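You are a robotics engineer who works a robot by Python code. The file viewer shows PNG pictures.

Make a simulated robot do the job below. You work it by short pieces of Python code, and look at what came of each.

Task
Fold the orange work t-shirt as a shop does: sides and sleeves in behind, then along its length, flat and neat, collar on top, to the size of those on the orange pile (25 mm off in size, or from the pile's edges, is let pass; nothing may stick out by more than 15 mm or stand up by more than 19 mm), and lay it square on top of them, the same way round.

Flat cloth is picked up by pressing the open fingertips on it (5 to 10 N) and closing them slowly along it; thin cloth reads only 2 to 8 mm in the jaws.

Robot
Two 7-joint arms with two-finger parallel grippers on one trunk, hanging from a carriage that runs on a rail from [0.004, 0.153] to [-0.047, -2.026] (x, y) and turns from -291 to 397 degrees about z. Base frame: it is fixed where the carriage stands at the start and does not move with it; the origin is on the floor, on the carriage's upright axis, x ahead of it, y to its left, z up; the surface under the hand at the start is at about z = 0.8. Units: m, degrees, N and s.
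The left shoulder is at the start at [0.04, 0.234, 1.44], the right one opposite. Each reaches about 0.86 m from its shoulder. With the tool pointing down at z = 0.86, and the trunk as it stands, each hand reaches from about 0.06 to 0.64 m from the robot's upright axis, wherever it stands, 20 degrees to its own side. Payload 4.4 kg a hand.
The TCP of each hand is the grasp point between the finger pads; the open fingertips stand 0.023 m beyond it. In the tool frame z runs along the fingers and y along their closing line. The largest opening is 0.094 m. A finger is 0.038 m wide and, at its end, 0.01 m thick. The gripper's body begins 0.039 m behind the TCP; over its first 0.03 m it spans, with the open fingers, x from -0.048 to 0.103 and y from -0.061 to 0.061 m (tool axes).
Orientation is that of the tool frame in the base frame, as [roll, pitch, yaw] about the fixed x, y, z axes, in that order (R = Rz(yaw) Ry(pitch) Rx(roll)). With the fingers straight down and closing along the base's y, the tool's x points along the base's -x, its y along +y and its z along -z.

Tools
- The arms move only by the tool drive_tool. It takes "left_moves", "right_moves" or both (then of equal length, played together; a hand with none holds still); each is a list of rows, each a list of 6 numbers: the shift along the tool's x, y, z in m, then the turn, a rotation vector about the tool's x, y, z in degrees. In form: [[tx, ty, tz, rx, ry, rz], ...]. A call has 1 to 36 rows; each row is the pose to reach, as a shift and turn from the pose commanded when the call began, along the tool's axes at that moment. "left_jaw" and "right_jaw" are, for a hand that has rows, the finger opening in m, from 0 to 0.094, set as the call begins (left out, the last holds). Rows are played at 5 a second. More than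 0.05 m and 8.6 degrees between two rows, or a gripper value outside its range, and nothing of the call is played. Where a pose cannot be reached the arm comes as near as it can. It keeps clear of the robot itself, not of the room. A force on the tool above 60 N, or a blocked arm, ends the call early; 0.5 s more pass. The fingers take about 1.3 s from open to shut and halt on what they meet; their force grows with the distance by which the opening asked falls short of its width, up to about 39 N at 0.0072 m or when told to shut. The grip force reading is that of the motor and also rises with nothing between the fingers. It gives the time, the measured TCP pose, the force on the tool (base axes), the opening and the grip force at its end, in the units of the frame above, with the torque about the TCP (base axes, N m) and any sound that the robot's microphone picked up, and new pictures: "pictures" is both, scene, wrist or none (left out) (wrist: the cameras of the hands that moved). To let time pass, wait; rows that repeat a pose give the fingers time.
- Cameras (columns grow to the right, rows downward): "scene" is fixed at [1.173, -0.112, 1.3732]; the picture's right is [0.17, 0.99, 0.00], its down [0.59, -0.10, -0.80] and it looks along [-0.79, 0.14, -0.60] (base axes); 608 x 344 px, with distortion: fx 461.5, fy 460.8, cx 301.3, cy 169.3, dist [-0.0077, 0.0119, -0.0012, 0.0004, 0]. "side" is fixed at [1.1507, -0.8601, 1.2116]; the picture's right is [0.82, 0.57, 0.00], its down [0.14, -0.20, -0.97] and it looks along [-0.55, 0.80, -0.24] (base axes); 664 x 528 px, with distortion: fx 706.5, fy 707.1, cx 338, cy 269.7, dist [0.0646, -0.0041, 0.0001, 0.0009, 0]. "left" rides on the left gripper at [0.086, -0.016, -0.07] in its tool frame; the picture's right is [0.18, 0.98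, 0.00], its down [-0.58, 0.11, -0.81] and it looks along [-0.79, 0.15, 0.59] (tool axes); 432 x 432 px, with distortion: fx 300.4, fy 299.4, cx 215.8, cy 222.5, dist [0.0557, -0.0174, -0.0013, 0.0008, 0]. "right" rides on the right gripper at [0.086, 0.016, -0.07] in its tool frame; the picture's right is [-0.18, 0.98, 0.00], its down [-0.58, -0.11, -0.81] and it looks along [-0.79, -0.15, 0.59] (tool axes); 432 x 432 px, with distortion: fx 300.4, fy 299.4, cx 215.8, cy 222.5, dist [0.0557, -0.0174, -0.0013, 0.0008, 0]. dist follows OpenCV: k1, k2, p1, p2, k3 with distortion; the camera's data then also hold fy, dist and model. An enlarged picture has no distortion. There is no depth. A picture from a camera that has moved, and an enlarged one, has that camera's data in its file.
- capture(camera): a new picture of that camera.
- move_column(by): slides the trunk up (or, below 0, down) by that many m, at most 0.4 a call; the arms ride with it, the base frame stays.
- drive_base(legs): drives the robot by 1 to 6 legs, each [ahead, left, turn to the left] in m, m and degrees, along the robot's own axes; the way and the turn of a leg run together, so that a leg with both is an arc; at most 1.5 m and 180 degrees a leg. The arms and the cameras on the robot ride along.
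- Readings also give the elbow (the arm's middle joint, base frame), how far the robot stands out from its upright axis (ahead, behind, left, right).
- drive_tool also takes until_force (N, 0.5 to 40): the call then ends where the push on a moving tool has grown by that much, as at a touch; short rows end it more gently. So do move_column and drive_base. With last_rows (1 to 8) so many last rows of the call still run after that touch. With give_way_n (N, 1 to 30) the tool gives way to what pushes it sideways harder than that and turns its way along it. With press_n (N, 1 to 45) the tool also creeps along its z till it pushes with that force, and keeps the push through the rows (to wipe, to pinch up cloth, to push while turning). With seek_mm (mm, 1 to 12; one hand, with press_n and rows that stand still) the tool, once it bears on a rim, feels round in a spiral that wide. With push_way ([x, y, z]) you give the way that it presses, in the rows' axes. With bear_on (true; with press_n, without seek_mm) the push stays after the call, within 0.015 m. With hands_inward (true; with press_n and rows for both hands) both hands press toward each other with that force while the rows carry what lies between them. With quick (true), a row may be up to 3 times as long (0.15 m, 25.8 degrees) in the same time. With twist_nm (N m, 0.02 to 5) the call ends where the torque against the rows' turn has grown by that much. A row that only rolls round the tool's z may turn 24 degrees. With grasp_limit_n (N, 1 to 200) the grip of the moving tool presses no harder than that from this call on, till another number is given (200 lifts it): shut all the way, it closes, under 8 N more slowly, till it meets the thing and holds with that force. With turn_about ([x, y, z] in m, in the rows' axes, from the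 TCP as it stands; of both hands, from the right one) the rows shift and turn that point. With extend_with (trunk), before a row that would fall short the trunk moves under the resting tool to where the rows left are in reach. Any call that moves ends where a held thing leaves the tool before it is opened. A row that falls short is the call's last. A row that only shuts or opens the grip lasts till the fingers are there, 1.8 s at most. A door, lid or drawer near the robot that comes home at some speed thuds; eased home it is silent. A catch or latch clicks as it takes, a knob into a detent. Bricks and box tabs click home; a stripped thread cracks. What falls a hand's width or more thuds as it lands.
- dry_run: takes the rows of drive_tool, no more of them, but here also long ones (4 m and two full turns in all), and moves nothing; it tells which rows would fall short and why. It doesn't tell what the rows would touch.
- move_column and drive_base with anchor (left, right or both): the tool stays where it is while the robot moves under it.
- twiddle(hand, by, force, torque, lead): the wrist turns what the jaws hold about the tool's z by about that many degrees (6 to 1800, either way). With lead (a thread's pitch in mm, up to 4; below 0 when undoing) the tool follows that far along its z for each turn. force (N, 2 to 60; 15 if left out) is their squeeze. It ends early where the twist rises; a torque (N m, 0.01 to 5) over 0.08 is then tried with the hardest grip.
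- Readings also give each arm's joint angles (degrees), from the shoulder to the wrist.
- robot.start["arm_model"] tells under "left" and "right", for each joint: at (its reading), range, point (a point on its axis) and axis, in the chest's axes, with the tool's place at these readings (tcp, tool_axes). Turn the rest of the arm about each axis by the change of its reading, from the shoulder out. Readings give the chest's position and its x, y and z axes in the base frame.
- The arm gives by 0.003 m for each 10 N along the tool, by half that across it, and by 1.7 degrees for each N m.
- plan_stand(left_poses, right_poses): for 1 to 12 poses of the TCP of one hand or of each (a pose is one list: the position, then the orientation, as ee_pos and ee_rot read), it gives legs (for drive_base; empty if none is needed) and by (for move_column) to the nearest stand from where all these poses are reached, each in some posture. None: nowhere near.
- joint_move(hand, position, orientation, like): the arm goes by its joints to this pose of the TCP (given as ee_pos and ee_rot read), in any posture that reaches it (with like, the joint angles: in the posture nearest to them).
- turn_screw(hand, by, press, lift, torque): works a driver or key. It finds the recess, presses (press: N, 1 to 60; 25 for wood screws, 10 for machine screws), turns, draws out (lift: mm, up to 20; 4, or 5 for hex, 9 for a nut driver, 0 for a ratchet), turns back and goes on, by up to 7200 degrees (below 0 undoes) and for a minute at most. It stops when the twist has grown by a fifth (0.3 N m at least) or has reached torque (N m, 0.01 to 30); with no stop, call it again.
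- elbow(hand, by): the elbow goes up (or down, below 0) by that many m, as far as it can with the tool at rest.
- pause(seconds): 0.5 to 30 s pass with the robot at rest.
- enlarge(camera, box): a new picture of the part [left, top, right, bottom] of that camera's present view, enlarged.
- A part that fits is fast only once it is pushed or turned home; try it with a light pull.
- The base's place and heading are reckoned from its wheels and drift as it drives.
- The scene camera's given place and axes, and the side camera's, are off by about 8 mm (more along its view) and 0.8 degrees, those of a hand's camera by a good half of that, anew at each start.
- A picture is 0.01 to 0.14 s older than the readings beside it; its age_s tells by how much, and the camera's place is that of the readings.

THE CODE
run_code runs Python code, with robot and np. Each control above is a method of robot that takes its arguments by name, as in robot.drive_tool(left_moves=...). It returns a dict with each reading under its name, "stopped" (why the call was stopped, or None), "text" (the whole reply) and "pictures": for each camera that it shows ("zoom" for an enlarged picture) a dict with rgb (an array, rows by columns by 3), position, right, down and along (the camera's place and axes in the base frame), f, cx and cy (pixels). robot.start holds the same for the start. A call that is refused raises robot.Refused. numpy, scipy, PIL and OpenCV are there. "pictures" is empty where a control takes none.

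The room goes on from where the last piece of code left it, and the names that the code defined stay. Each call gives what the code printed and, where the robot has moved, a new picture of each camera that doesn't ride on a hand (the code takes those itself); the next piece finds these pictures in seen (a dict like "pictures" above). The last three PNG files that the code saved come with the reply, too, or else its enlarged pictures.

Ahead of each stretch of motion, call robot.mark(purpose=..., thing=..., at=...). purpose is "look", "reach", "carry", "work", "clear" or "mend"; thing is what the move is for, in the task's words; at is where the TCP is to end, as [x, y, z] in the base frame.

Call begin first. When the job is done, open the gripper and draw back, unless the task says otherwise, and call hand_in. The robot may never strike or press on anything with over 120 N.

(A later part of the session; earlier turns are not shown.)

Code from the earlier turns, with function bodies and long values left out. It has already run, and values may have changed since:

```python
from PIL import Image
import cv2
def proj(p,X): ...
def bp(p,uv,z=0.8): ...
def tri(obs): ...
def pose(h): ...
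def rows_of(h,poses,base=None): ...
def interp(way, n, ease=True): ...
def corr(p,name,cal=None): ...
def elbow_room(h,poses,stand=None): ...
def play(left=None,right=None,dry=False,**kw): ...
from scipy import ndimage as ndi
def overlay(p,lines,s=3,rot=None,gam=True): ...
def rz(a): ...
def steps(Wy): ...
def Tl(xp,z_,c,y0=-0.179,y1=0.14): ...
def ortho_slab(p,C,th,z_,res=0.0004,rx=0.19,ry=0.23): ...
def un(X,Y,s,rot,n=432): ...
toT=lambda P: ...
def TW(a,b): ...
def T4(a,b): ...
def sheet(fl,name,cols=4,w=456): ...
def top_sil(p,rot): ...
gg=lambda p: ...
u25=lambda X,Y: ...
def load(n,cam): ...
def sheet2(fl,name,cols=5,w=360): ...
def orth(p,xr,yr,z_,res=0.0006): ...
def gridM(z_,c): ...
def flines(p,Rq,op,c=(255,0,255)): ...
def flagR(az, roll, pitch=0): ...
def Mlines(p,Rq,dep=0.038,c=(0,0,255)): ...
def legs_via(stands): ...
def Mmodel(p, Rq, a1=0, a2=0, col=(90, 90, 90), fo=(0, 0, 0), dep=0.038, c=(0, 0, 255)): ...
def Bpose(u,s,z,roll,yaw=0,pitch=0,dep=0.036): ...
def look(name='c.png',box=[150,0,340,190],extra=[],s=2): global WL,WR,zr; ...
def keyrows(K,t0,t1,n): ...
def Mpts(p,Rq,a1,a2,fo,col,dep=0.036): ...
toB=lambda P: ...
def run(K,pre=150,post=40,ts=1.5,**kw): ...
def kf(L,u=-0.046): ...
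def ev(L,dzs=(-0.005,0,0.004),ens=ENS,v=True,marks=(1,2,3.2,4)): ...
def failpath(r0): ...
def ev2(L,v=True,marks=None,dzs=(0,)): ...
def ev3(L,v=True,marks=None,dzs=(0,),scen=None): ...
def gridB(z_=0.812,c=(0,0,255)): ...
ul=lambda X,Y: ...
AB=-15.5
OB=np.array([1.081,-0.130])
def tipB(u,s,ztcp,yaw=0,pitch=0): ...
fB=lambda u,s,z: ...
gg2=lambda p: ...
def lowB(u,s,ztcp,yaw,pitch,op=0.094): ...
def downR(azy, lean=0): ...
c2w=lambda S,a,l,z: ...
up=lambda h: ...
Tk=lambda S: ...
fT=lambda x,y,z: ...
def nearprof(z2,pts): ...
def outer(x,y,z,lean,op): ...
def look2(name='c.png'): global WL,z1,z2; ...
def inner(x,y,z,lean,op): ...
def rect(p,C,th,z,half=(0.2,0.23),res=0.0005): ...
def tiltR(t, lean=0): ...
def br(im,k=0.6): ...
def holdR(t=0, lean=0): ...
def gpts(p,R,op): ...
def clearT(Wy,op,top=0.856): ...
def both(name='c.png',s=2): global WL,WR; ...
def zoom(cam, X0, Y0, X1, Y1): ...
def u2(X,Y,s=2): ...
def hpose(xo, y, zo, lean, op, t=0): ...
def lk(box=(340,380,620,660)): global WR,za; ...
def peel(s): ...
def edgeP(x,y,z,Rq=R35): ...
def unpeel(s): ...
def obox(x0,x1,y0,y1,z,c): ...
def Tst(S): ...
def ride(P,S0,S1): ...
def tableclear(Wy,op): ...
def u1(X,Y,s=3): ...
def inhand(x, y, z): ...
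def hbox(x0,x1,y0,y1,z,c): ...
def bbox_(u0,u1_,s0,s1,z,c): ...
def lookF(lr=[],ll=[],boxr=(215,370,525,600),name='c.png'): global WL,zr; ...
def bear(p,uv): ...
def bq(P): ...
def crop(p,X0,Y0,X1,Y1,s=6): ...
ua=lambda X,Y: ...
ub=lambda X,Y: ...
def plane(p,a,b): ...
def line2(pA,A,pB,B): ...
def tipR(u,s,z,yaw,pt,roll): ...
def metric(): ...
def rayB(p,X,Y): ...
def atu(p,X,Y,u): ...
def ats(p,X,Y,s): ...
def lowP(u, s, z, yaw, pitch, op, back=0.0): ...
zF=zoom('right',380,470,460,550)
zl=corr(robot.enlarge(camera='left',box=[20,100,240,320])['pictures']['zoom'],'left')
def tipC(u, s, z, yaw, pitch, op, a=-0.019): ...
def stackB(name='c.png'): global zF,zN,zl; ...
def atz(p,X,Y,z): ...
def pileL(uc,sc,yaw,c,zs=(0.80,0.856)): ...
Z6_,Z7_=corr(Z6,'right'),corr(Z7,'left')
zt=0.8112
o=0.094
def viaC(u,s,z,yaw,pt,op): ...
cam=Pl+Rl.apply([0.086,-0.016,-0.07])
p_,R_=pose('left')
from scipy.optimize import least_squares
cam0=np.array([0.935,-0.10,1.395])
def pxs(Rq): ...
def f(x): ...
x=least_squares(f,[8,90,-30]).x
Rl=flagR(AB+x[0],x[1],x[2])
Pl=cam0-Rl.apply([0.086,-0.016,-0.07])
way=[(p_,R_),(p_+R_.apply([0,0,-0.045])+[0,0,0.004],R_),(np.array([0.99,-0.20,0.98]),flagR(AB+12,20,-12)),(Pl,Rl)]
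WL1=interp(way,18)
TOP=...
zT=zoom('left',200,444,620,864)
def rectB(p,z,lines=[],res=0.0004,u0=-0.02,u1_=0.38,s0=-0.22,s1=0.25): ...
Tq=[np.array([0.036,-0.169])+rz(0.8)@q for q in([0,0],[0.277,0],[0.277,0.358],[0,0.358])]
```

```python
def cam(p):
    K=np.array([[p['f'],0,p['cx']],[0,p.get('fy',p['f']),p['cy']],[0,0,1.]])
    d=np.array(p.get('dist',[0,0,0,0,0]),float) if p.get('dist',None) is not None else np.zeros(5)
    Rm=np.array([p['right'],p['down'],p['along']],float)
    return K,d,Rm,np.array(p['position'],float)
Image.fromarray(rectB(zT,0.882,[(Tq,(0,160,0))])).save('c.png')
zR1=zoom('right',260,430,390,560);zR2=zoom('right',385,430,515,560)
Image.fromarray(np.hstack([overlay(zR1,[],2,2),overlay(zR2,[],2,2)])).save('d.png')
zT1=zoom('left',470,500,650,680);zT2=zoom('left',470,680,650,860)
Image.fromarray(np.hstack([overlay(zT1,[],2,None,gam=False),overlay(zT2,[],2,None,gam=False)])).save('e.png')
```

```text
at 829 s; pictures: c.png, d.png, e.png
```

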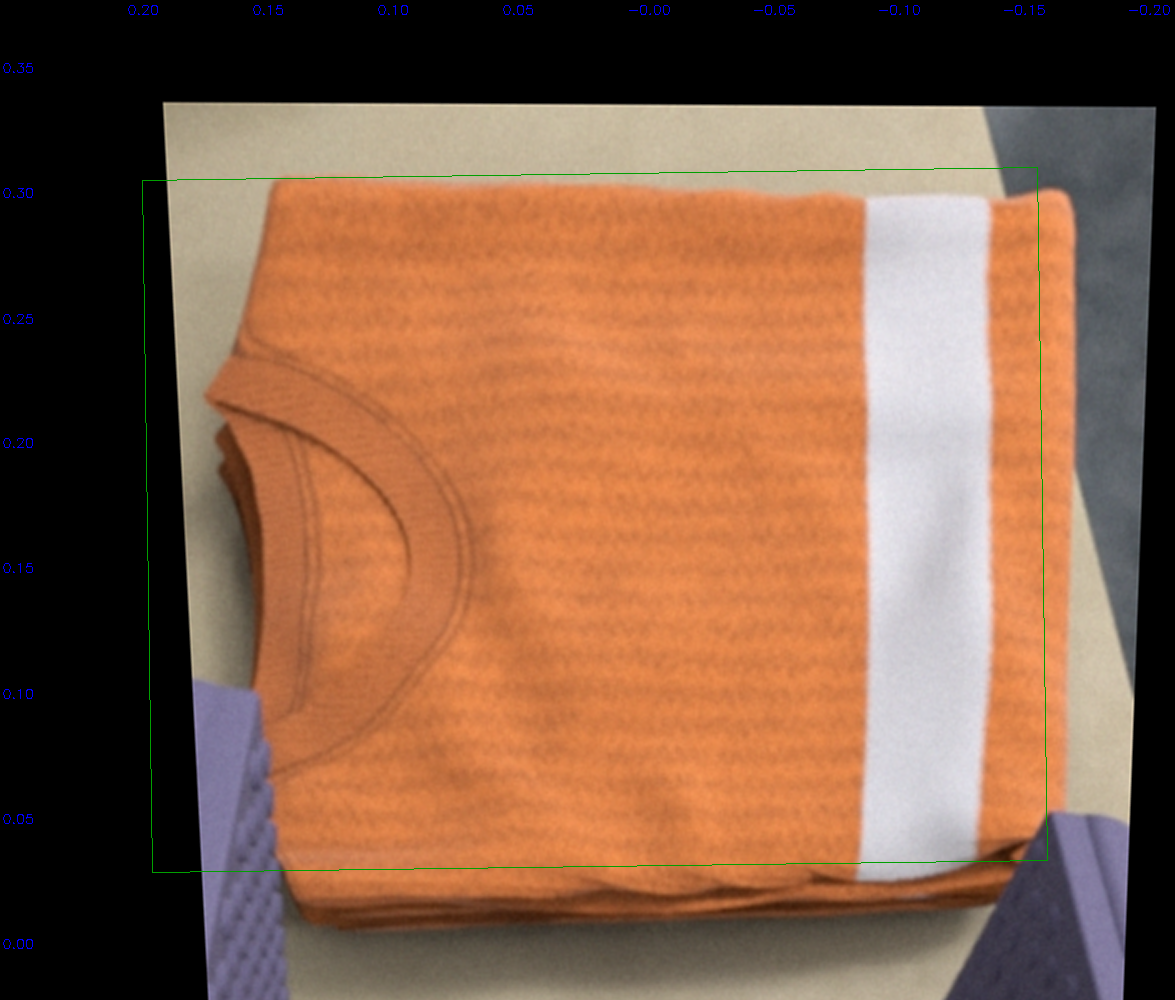

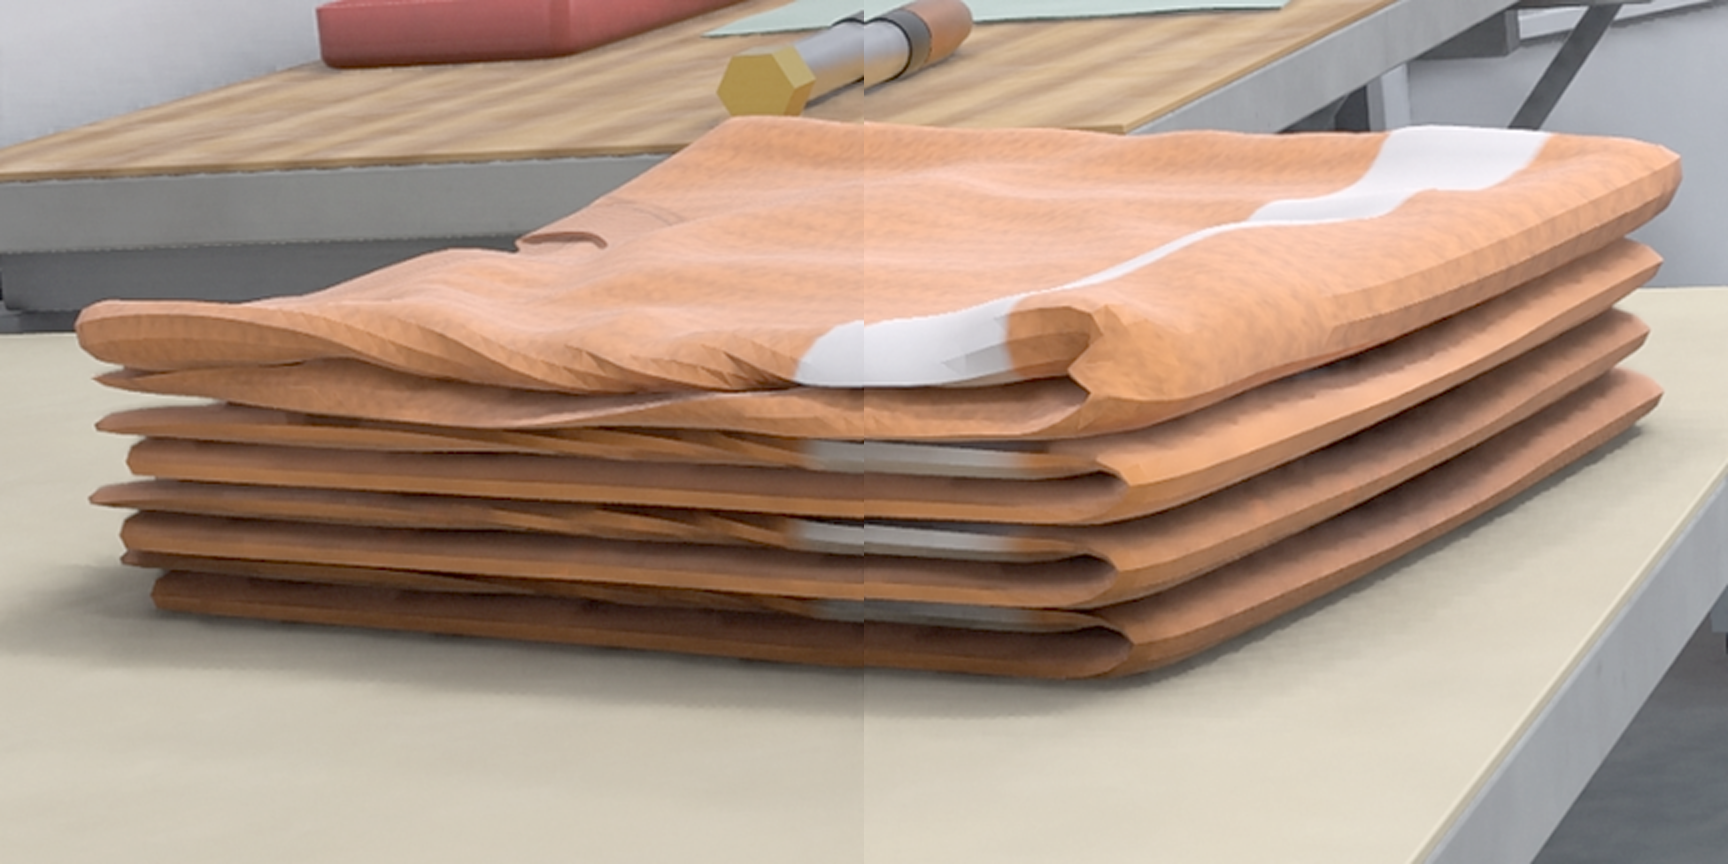

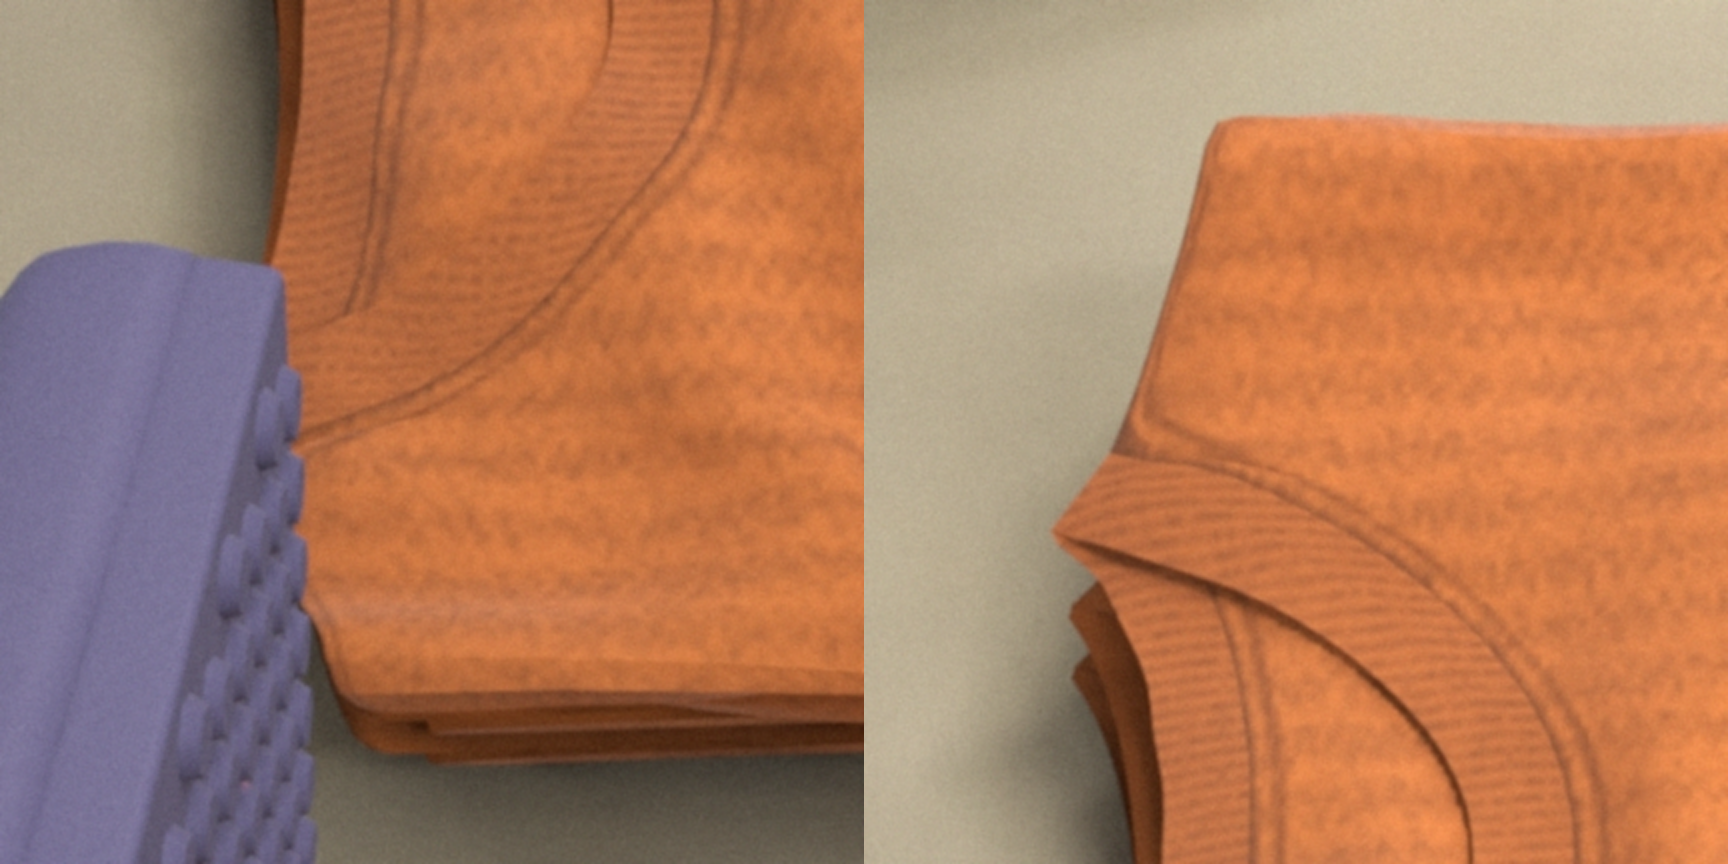

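```python
def pT(col,row,z=0.882): # pixel in zT of a place in the rectified picture
    return proj(zT,fB(0.38-row*0.0004,0.25-col*0.0004,z))[0]
pts=[('far collar corner',pT(279,181),zR1,(733,119)),
     ('far collar tip',pT(205,396),zR1,(517,243)),
     ('near collar corner',pT(298,893),zR1,(78,322)),
     ('stripe far, collar side',pT(866,198),zR2,(1393-864,129)),
     ('stripe far, fold side',pT(990,199),zR2,(1551-864,133)),
     ('far fold corner',pT(1068,195),zR2,(1679-864,157)),
     ('stripe near, collar side',pT(858,879),zR1,(797,378)),
     ('stripe near, fold side',pT(976,862),zR2,(1005-864,335))]
for nm,a,p,b in pts:
    X,res=tri([(zT,a),(p,u2(*b))]);print(nm,toB(X)[:2],round(X[2],4),res)
```

```text
far collar corner [0.292 0.135] 0.8978 [array([-0.9,  1.2]), array([-1.8,  0.9])]
far collar tip [0.23  0.173] 0.8693 [array([-0.8,  1. ]), array([-1.7,  0.7])]
near collar corner [0.019 0.13 ] 0.8884 [array([-1.4,  1.6]), array([-3.5,  0.7])]
stripe far, collar side [ 0.291 -0.094] 0.8932 [array([-0.1,  0.1]), array([-0.2,  0.1])]
stripe far, fold side [ 0.292 -0.144] 0.8915 [array([ 0.2, -0.2]), array([ 0.3, -0.3])]
far fold corner [ 0.302 -0.177] 0.883 [array([ 0.5, -0.5]), array([ 0.7, -0.6])]
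stripe near, collar side [ 0.03  -0.094] 0.8779 [array([ 0.1, -0.1]), array([ 0.3, -0.1])]
stripe near, fold side [ 0.035 -0.14 ] 0.8872 [array([ 1.5, -1.4]), array([ 3.2, -1.8])]
at 829 s; pictures: none, as the robot has not moved
```

```python
zS1=zoom('right',365,440,445,520);zS2=zoom('right',430,430,510,510)
Image.fromarray(np.hstack([overlay(zS1,[],2,2),overlay(zS2,[],2,2)])).save('c.png')
zS3=zoom('right',320,430,400,510);zS4=zoom('right',260,450,340,530)
Image.fromarray(np.hstack([overlay(zS4,[],2,2),overlay(zS3,[],2,2)])).save('d.png')
def stripe_prof(p):
    a=np.rot90(p['rgb'],2).astype(int);m=(a[...,0]-a[...,2]<25)&(a.sum(2)>430)
    lab,n=ndi.label(m);return m
for p in(zS1,zS2):
    a=np.rot90(p['rgb'],2).astype(int);print(a.shape)
```

```text
(432, 432, 3)
(432, 432, 3)
at 829 s; pictures: c.png, d.png
```

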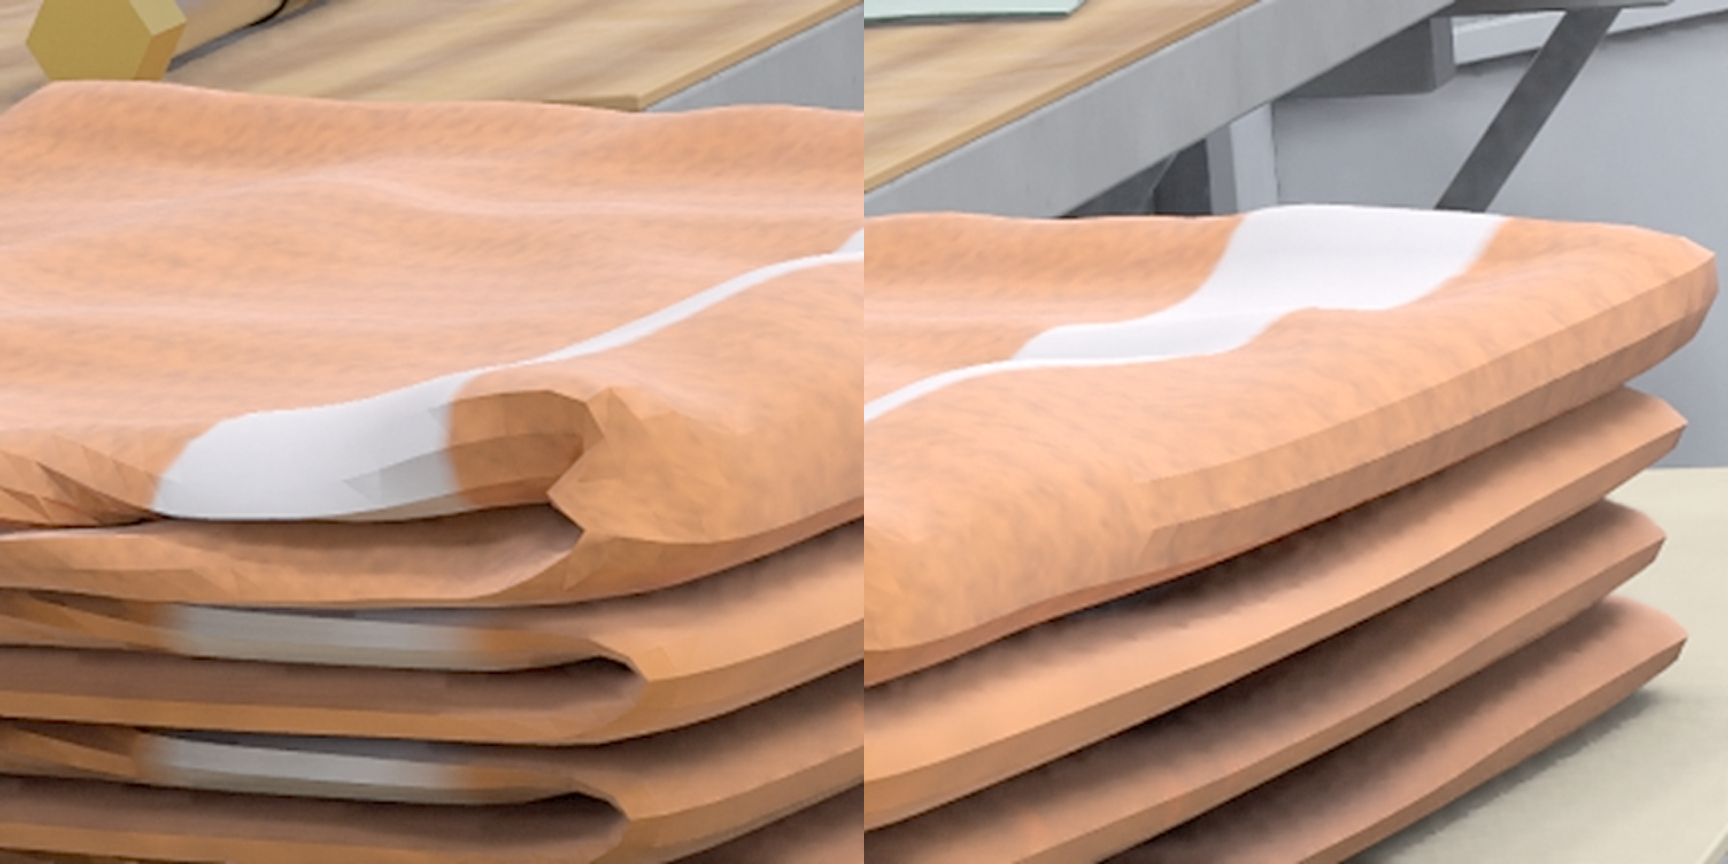

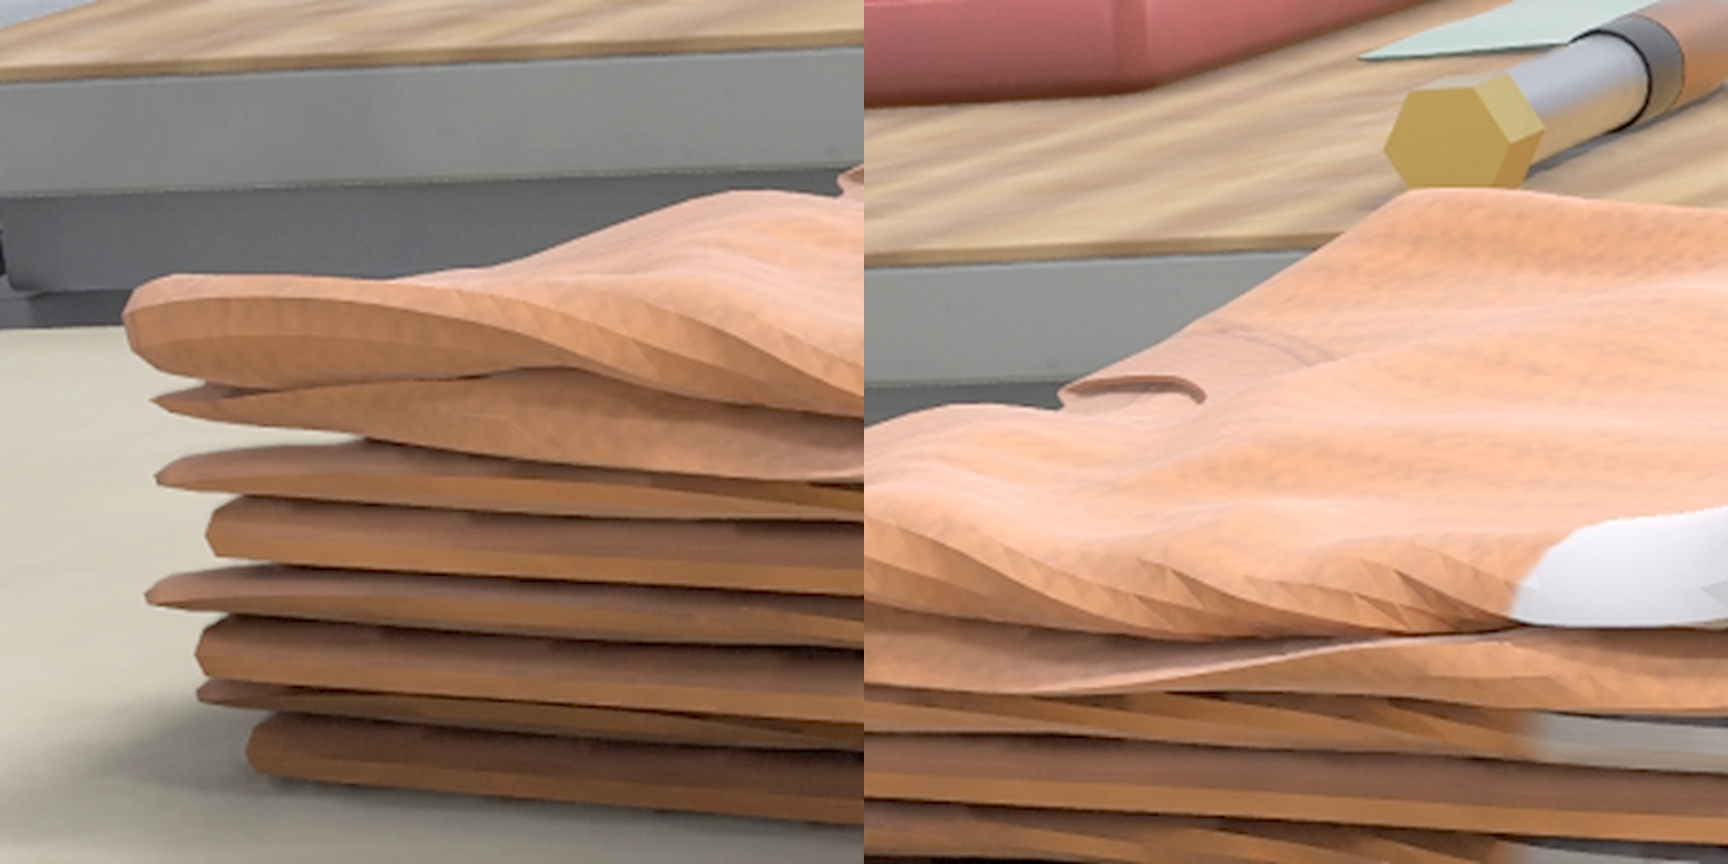

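```python
print('collar-side edge');
for p,q in((zS1,(190,442)),(zS1,(240,414)),(zS2,(1015-864,357)),(zS2,(1060-864,326)),(zS2,(1130-864,320)),(zS2,(1190-864,295)),(zS2,(1225-864,245)),(zS2,(1250-864,212))): print(ats(p,*q,-0.0945))
print('fold-side edge')
for p,q in((zS1,(480,372)),(zS1,(560,360)),(zS1,(640,336)),(zS1,(720,296)),(zS1,(800,268)),(zS2,(1100-864,364)),(zS2,(1230-864,350)),(zS2,(1300-864,310)),(zS2,(1400-864,307)),(zS2,(1470-864,268)),(zS2,(1507-864,217))): print(ats(p,*q,-0.1435))
print('far silhouette')
for p,q in((zS1,(60,82)),(zS1,(150,83)),(zS1,(300,98)),(zS1,(480,103)),(zS1,(640,112)),(zS1,(750,105)),(zS2,(1100-864,218)),(zS2,(1330-864,207)),(zS2,(1620-864,226))): print(atu(p,*q,0.29))
print('near collar',atu(zS4,200,274,0.03),atu(zS4,450,283,0.03),' slab T top there',atu(zS4,300,447,0.04),'M',atu(zS4,260,566,0.04),'B bottom',atu(zS4,260,774,0.035))
print('T top at fold corner',ats(zS1,590,640,-0.160),'B near bottom',atu(zR2,1080-864,678,0.042))
```

```text
collar-side edge
[ 0.0384 -0.0945  0.8854]
[ 0.0503 -0.0945  0.887 ]
[ 0.2119 -0.0945  0.8815]
[ 0.2264 -0.0945  0.8841]
[ 0.2484 -0.0945  0.8812]
[ 0.2685 -0.0945  0.882 ]
[ 0.2815 -0.0945  0.8885]
[ 0.2909 -0.0945  0.8927]
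fold-side edge
[ 0.0424 -0.1435  0.8956]
[ 0.0616 -0.1435  0.8935]
[ 0.0817 -0.1435  0.893 ]
[ 0.103  -0.1435  0.8949]
[ 0.1248 -0.1435  0.895 ]
[ 0.1601 -0.1435  0.8902]
[ 0.1989 -0.1435  0.8854]
[ 0.2217 -0.1435  0.8878]
[ 0.2542 -0.1435  0.8826]
[ 0.2791 -0.1435  0.8849]
[ 0.2936 -0.1435  0.8912]
far silhouette
[0.29   0.1321 0.8982]
[0.29   0.11   0.8979]
[0.29   0.0743 0.8948]
[0.29   0.0327 0.8937]
[ 0.29   -0.003   0.8919]
[ 0.29   -0.027   0.8931]
[ 0.29   -0.0642  0.8919]
[ 0.29   -0.1111  0.8937]
[ 0.29   -0.1667  0.8902]
near collar [0.03   0.1272 0.8916] [0.03   0.0711 0.8913]  slab T top there [0.04   0.1198 0.8615] M [0.04   0.1323 0.8414] B bottom [0.035  0.1322 0.8083]
T top at fold corner [ 0.0393 -0.16    0.8593] B near bottom [ 0.042  -0.1484  0.8081]
at 829 s; pictures: none, as the robot has not moved
```

```python
a=np.rot90(TOP['rgb'],2).astype(float)
def edge_pts(p,segs):
    out=[]
    for (X0,Y0,X1,Y1) in segs:
        t=np.linspace(0,1,200);X=X0+(X1-X0)*t;Y=Y0+(Y1-Y0)*t
        v=ndi.map_coordinates(a[...,0]-a[...,2],[(Y+.5)/2-.5,(X+.5)/2-.5],order=1)+ndi.map_coordinates(a.mean(2),[(Y+.5)/2-.5,(X+.5)/2-.5],order=1)
        k=np.argmax(np.abs(ndi.gaussian_filter1d(v,4,order=1))[15:-15])+15
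        out.append(bp(p,u2(X[k],Y[k]).reshape(1,2))[0][:2].round(4))
    return out
print('right edge',edge_pts(TOP,[(170,600,222,600),(190,660,226,660),(240,852,290,852),(90,400,100,400)][:3]))
print('far edge',edge_pts(TOP,[(760,810,760,863),(850,795,850,850)]))
# the pile as seen in this same picture
for nm,q,z in(('shirt far fold',(1073,195),0.883),('shirt far collar',(277,180),0.896),('shirt near collar',(298,893),0.888)):
    print(nm,bp(zT,pT(*q).reshape(1,2),z)[0].round(4),toB(bp(zT,pT(*q).reshape(1,2),z)[0]))
# the first pictures: all four corners and collar tips of the top slab
for p,pts in((Z6_,[('near fold',(1593-864,560),0.8545),('far fold',(1645-864,268),0.8545),('far collar',(1140-864,212),0.862),('near collar',(930-864,462),0.857),('tip near',(932-864,407),0.85),('tip far',(1060-864,265),0.85),('table corner',(1669-864,187),0.8)]),
             (Z7_,[('near fold',(1620-864,520),0.8545),('far fold',(1600-864,330),0.8545),('far collar',(1120-864,304),0.862),('near collar',(995-864,483),0.857),('table corner',(1583-864,296),0.8)])):
    for nm,q,z in pts: print(nm,atz(p,*q,z))
    print()
```

```text
right edge [array([ 1.1315, -0.3931]), array([ 1.1982, -0.3945]), array([ 1.4195, -0.3989])]
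far edge [array([1.5481, 0.1154]), array([1.55  , 0.2127])]
shirt far fold [ 1.3234 -0.3828  0.883 ] [ 0.301 -0.179  0.064]
shirt far collar [ 1.402  -0.0787  0.896 ] [0.296 0.135 0.077]
shirt near collar [ 1.1356 -0.0111  0.888 ] [0.021 0.129 0.069]
near fold [ 0.0632 -0.1497  0.8545]
far fold [ 0.3114 -0.142   0.8545]
far collar [0.2963 0.1738 0.862 ]
near collar [0.0483 0.1684 0.857 ]
tip near [0.0961 0.1993 0.85  ]
tip far [0.2431 0.2037 0.85  ]
table corner [ 0.5224 -0.1354  0.8   ]

near fold [ 0.0497 -0.1402  0.8545]
far fold [ 0.3033 -0.1394  0.8545]
far collar [0.2863 0.1739 0.862 ]
near collar [0.0467 0.1717 0.857 ]
table corner [ 0.5137 -0.1372  0.8   ]
at 829 s; pictures: none, as the robot has not moved
```

```python
p_,R_=pose('left')
Ppre=tipC(0.020,-0.186,zt,12,-5,o)
way=[(p_,R_),(np.array([0.975,-0.235,0.99]),flagR(AB+12,22,-12)),tipC(-0.015,-0.188,0.845,12,-7,o),tipC(-0.002,-0.188,0.818,12,-5.5,o)]
WD=interp(way,18)+[tipC(0.007,-0.187,0.8135,12,-5,o),tipC(0.015,-0.186,zt,12,-5,o),Ppre]
WP=[tipC(0.036+0.019*k,-0.178+0.025*k,zt,12,-5,o) for k in(-0.3,0,0.2,0.42,0.64,0.85,1.0)]
print(steps([(p_,R_)]+WD+WP),elbow_room('left',WD+WP),[round(gpts(*w_,o)[:,2].min(),3) for w_ in WD[-8:]],[toB(gpts(*w_,o)[np.argmax((gpts(*w_,o)[:,:2]-OB)@rz(AB)@[1,0])])[0] for w_ in WD[-8:]])
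if play(WD+WP,None,dry=True):
    robot.mark(purpose='mend',thing='orange pile, to be pushed back to its first place',at=Ppre[0].round(3).tolist())
    r=play(WD,None,left_jaw=0.094)
    stackB()
```

```text
(np.float64(0.0316), np.float64(8.03)) reach max 0.697, elbow y max 0.017, z min 0.794 [np.float64(0.893), np.float64(0.87), np.float64(0.85), np.float64(0.832), np.float64(0.813), np.float64(0.809), np.float64(0.806), np.float64(0.806)] [np.float64(-0.022), np.float64(-0.013), np.float64(-0.006), np.float64(0.001), np.float64(0.008), np.float64(0.016), np.float64(0.024), np.float64(0.029)]
left hand would fall short: row 26, 27, 28 (row 26: joint 1 at its end (1 is at the shoulder); short by 0.004 m and 0.0 degrees; another posture of the arm reaches the last pose; with extend_with the robot looks for a place from which the rows are in reach)
at 829 s; pictures: scene, side
```

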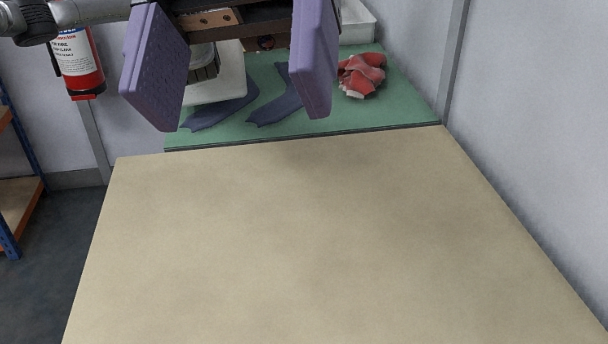

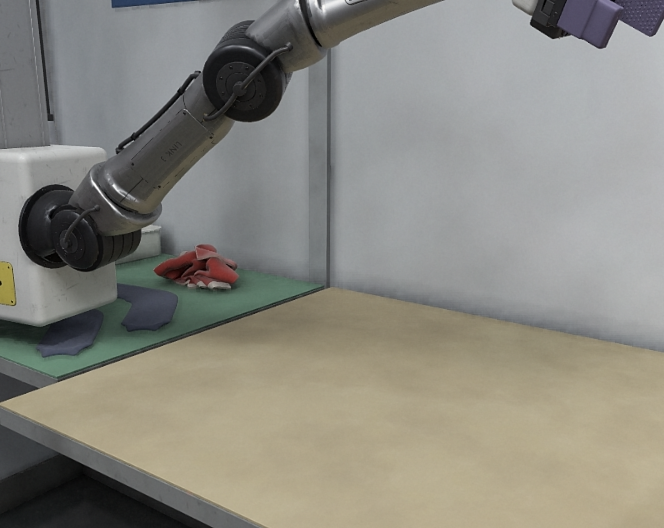

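```python
import io,contextlib
def tryp(W):
    r=robot.dry_run(left_moves=rows_of('left',W));return r['text'][:150]
for sc,yw,mid in((-0.170,12,(0.975,-0.235,0.99)),(-0.178,8,(0.975,-0.235,0.99)),(-0.178,12,(0.93,-0.235,0.99)),(-0.160,12,(0.975,-0.225,0.99)),(-0.178,16,(0.975,-0.235,0.99))):
    way=[(p_,R_),(np.array(mid),flagR(AB+yw,22,-12)),tipC(-0.015,sc-0.01,0.845,yw,-7,o),tipC(-0.002,sc-0.01,0.818,yw,-5.5,o)]
    WD=interp(way,18)+[tipC(0.007,sc-0.009,0.8135,yw,-5,o),tipC(0.015,sc-0.008,zt,yw,-5,o),tipC(0.020,sc-0.008,zt,yw,-5,o)]
    WP=[tipC(0.035+0.019*k,sc+0.025*k,zt,yw,-5,o) for k in(-0.3,0,0.2,0.42,0.64,0.85,1.0)]
    print(sc,yw,mid,tryp(WD+WP))
```

```text
-0.17 12 (0.975, -0.235, 0.99) left hand would fall short: row 26, 27, 28 (row 26: joint 1 at its end (1 is at the shoulder); short by 0.003 m and 0.0 degrees; another posture of th
-0.178 8 (0.975, -0.235, 0.99) left hand would fall short: row 27, 28 (row 27: joint 1 at its end (1 is at the shoulder); short by 0.008 m and 0.0 degrees; another posture of the ar
-0.178 12 (0.93, -0.235, 0.99) left hand would fall short: row 27, 28 (row 27: joint 1 at its end (1 is at the shoulder); short by 0.008 m and 0.0 degrees; another posture of the ar
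-0.16 12 (0.975, -0.225, 0.99) left hand would fall short: row 26, 27, 28 (row 26: joint 1 at its end (1 is at the shoulder); short by 0.004 m and 0.0 degrees; another posture of th
-0.178 16 (0.975, -0.235, 0.99) left hand would fall short: row 26, 27, 28 (row 26: joint 1 at its end (1 is at the shoulder); short by 0.005 m and 0.0 degrees; another posture of th
at 829 s; pictures: scene, side
```

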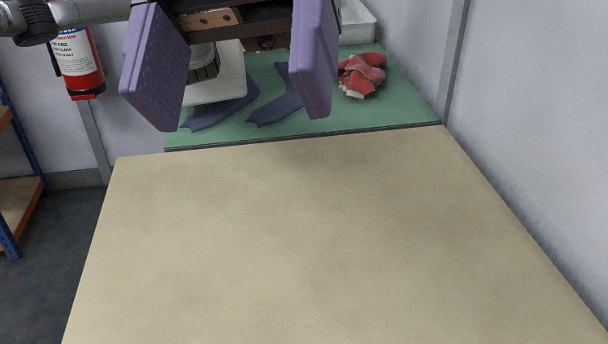

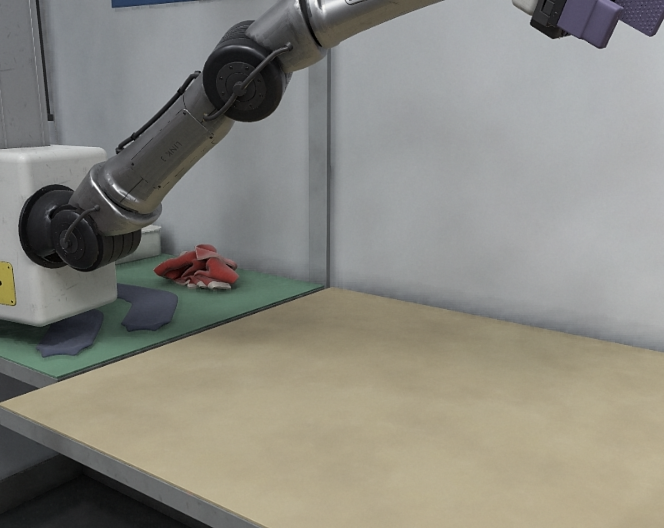

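```python
way=[(p_,R_),(np.array([0.95,-0.235,0.99]),flagR(AB+12,22,-12)),tipC(-0.015,-0.188,0.845,12,-7,o),tipC(-0.002,-0.188,0.818,12,-5.5,o)]
WD=interp(way,18)+[tipC(0.007,-0.187,0.8135,12,-5,o),tipC(0.015,-0.186,zt,12,-5,o),Ppre]
WP=[tipC(0.036+0.019*k,-0.178+0.025*k,zt,12,-5,o) for k in(-0.3,0,0.2,0.42,0.64,0.85,1.0)]
print(steps([(p_,R_)]+WD))
if play(WD,None,dry=True):
    robot.mark(purpose='mend',thing='orange pile, to be pushed back to its first place',at=Ppre[0].round(3).tolist())
    r=play(WD,None,left_jaw=0.094)
    print(tryp(WP))
    stackB()
```

```text
(np.float64(0.0341), np.float64(8.03))
every row is in reach
stopped: None t 833.6
left [1.0352, -0.295, 0.8661] [94.8, 0.1, 86.7] F [-2.5, -1.4, 0.0] open 0.094 grip 0.1 q [-51.9, 110.5, -32.6, 50.3, 10.5, -33.8, 78.3] elb [0.603, -0.233, 1.054]
right [0.36, -0.5596, 1.0298] [-179.8, 31.8, -153.0] F [0.6, -0.9, -0.4] open 0.0936 grip 0.1 q [91.8, -23.5, -58.8, 58.0, -90.6, 88.3, 153.1] elb [-0.009, -0.55, 1.03]
base [-0.0044, -0.1759, -81.5] chest [-0.0035, -0.1733, 1.0036]
every row is in reach
at 834 s; pictures: scene, side, c.png, d.png
```

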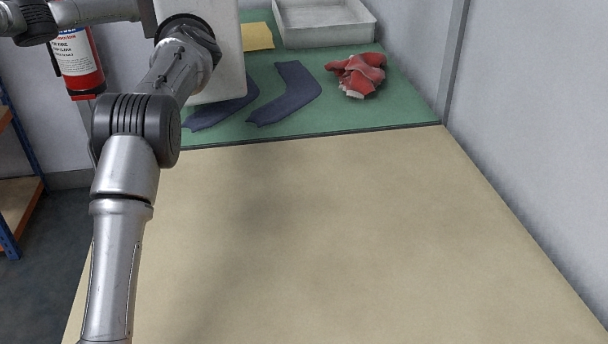

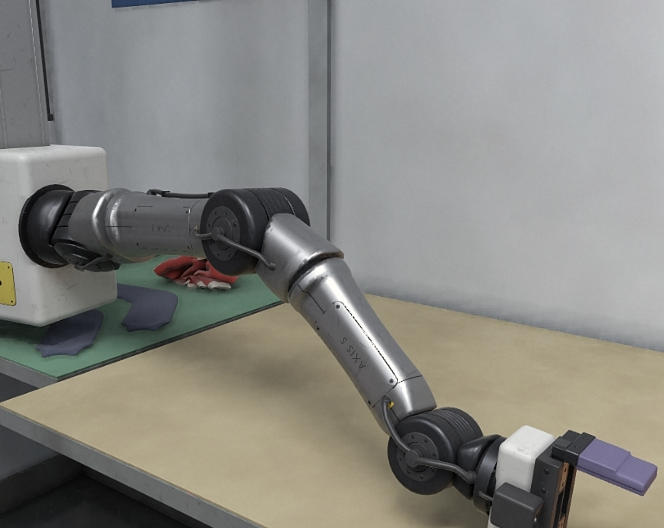

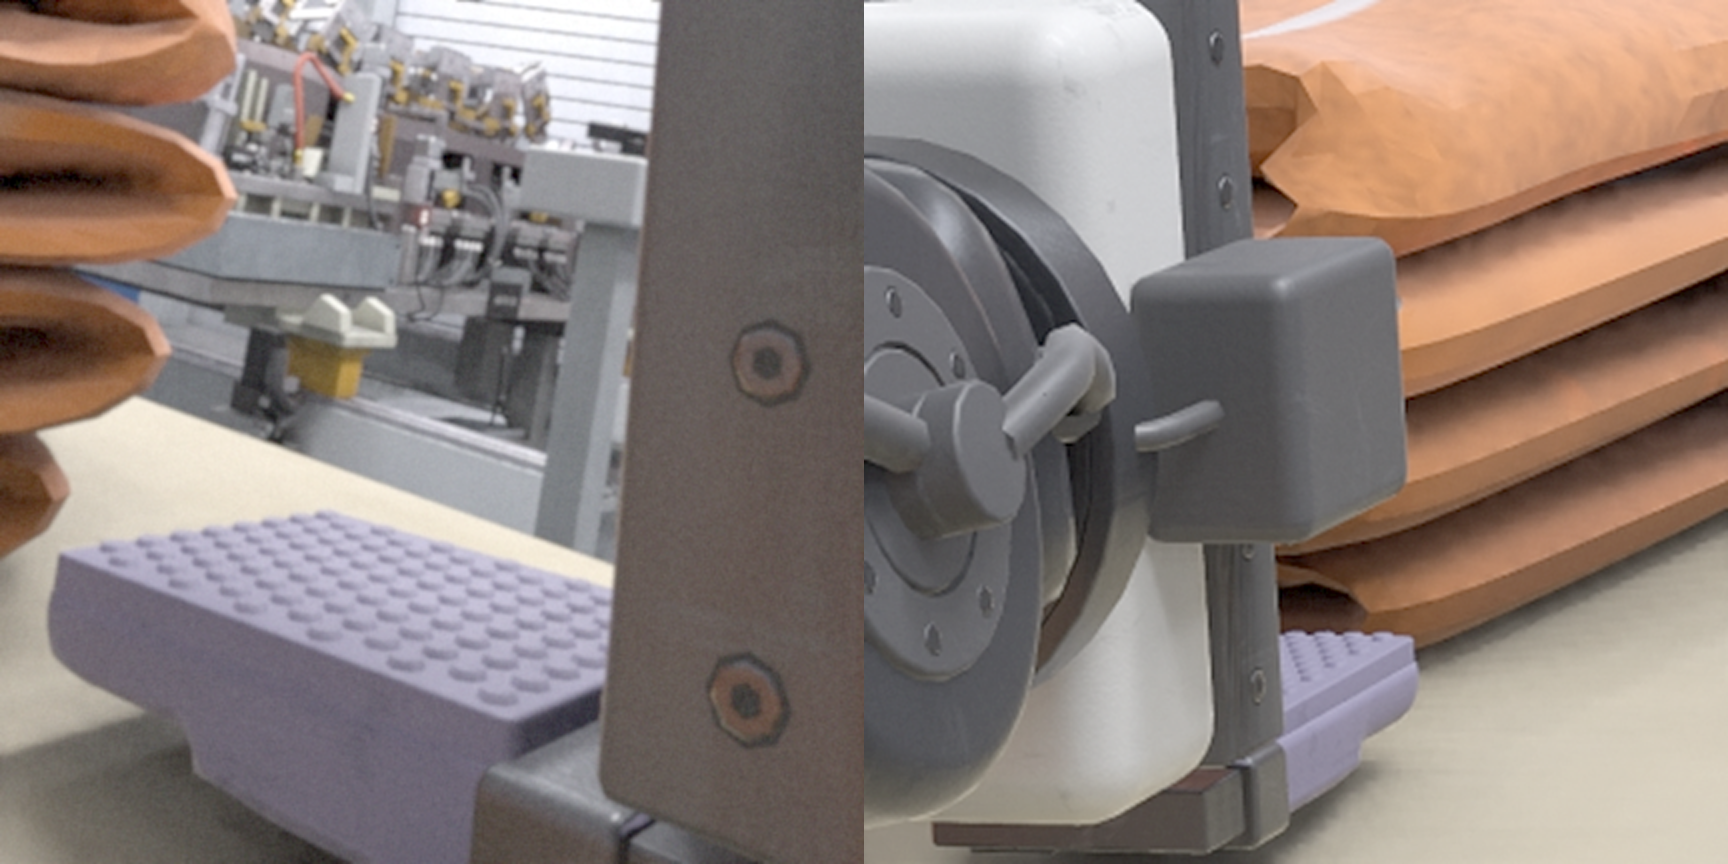

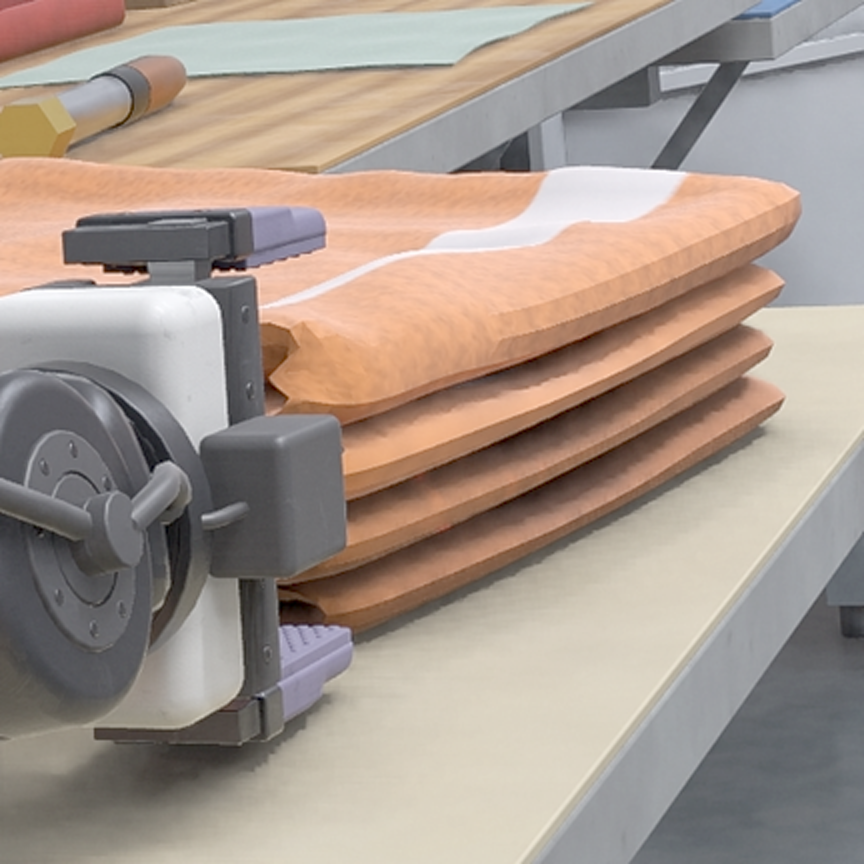

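```python
X,res=tri([(zF,u2(1367-864,609)),(zl,u1(68,487,s=2))]);print('B corner',toB(X),X[2],res)
if abs(toB(X)[0]-0.042)<0.005 and abs(toB(X)[1]+0.164)<0.005 and play(WP,None,dry=True):
    robot.mark(purpose='mend',thing='orange pile, pushed back to its first place',at=WP[-1][0].round(3).tolist())
    r=play(WP,None)
    stackB()
```

```text
B corner [ 0.044 -0.163 -0.002] 0.8169234300784848 [array([ 0. , -0.5]), array([0.6, 0. ])]
every row is in reach
stopped: None t 836.6
left [1.0752, -0.2736, 0.8644] [95.1, 0.1, 86.2] F [-3.2, -2.5, 2.5] open 0.094 grip 0.2 q [16.8, 78.3, -14.0, 25.3, -19.0, -17.0, 13.5] elb [0.603, -0.178, 0.933]
right [0.3597, -0.5602, 1.03] [-179.8, 31.8, -153.0] F [1.1, -0.2, 0.3] open 0.0936 grip 0.0 q [91.7, -23.5, -58.8, 58.1, -90.6, 88.3, 153.1] elb [-0.009, -0.55, 1.03]
base [-0.0044, -0.1759, -81.5] chest [-0.0038, -0.1738, 1.0044]
at 837 s; pictures: scene, side, c.png, d.png
```

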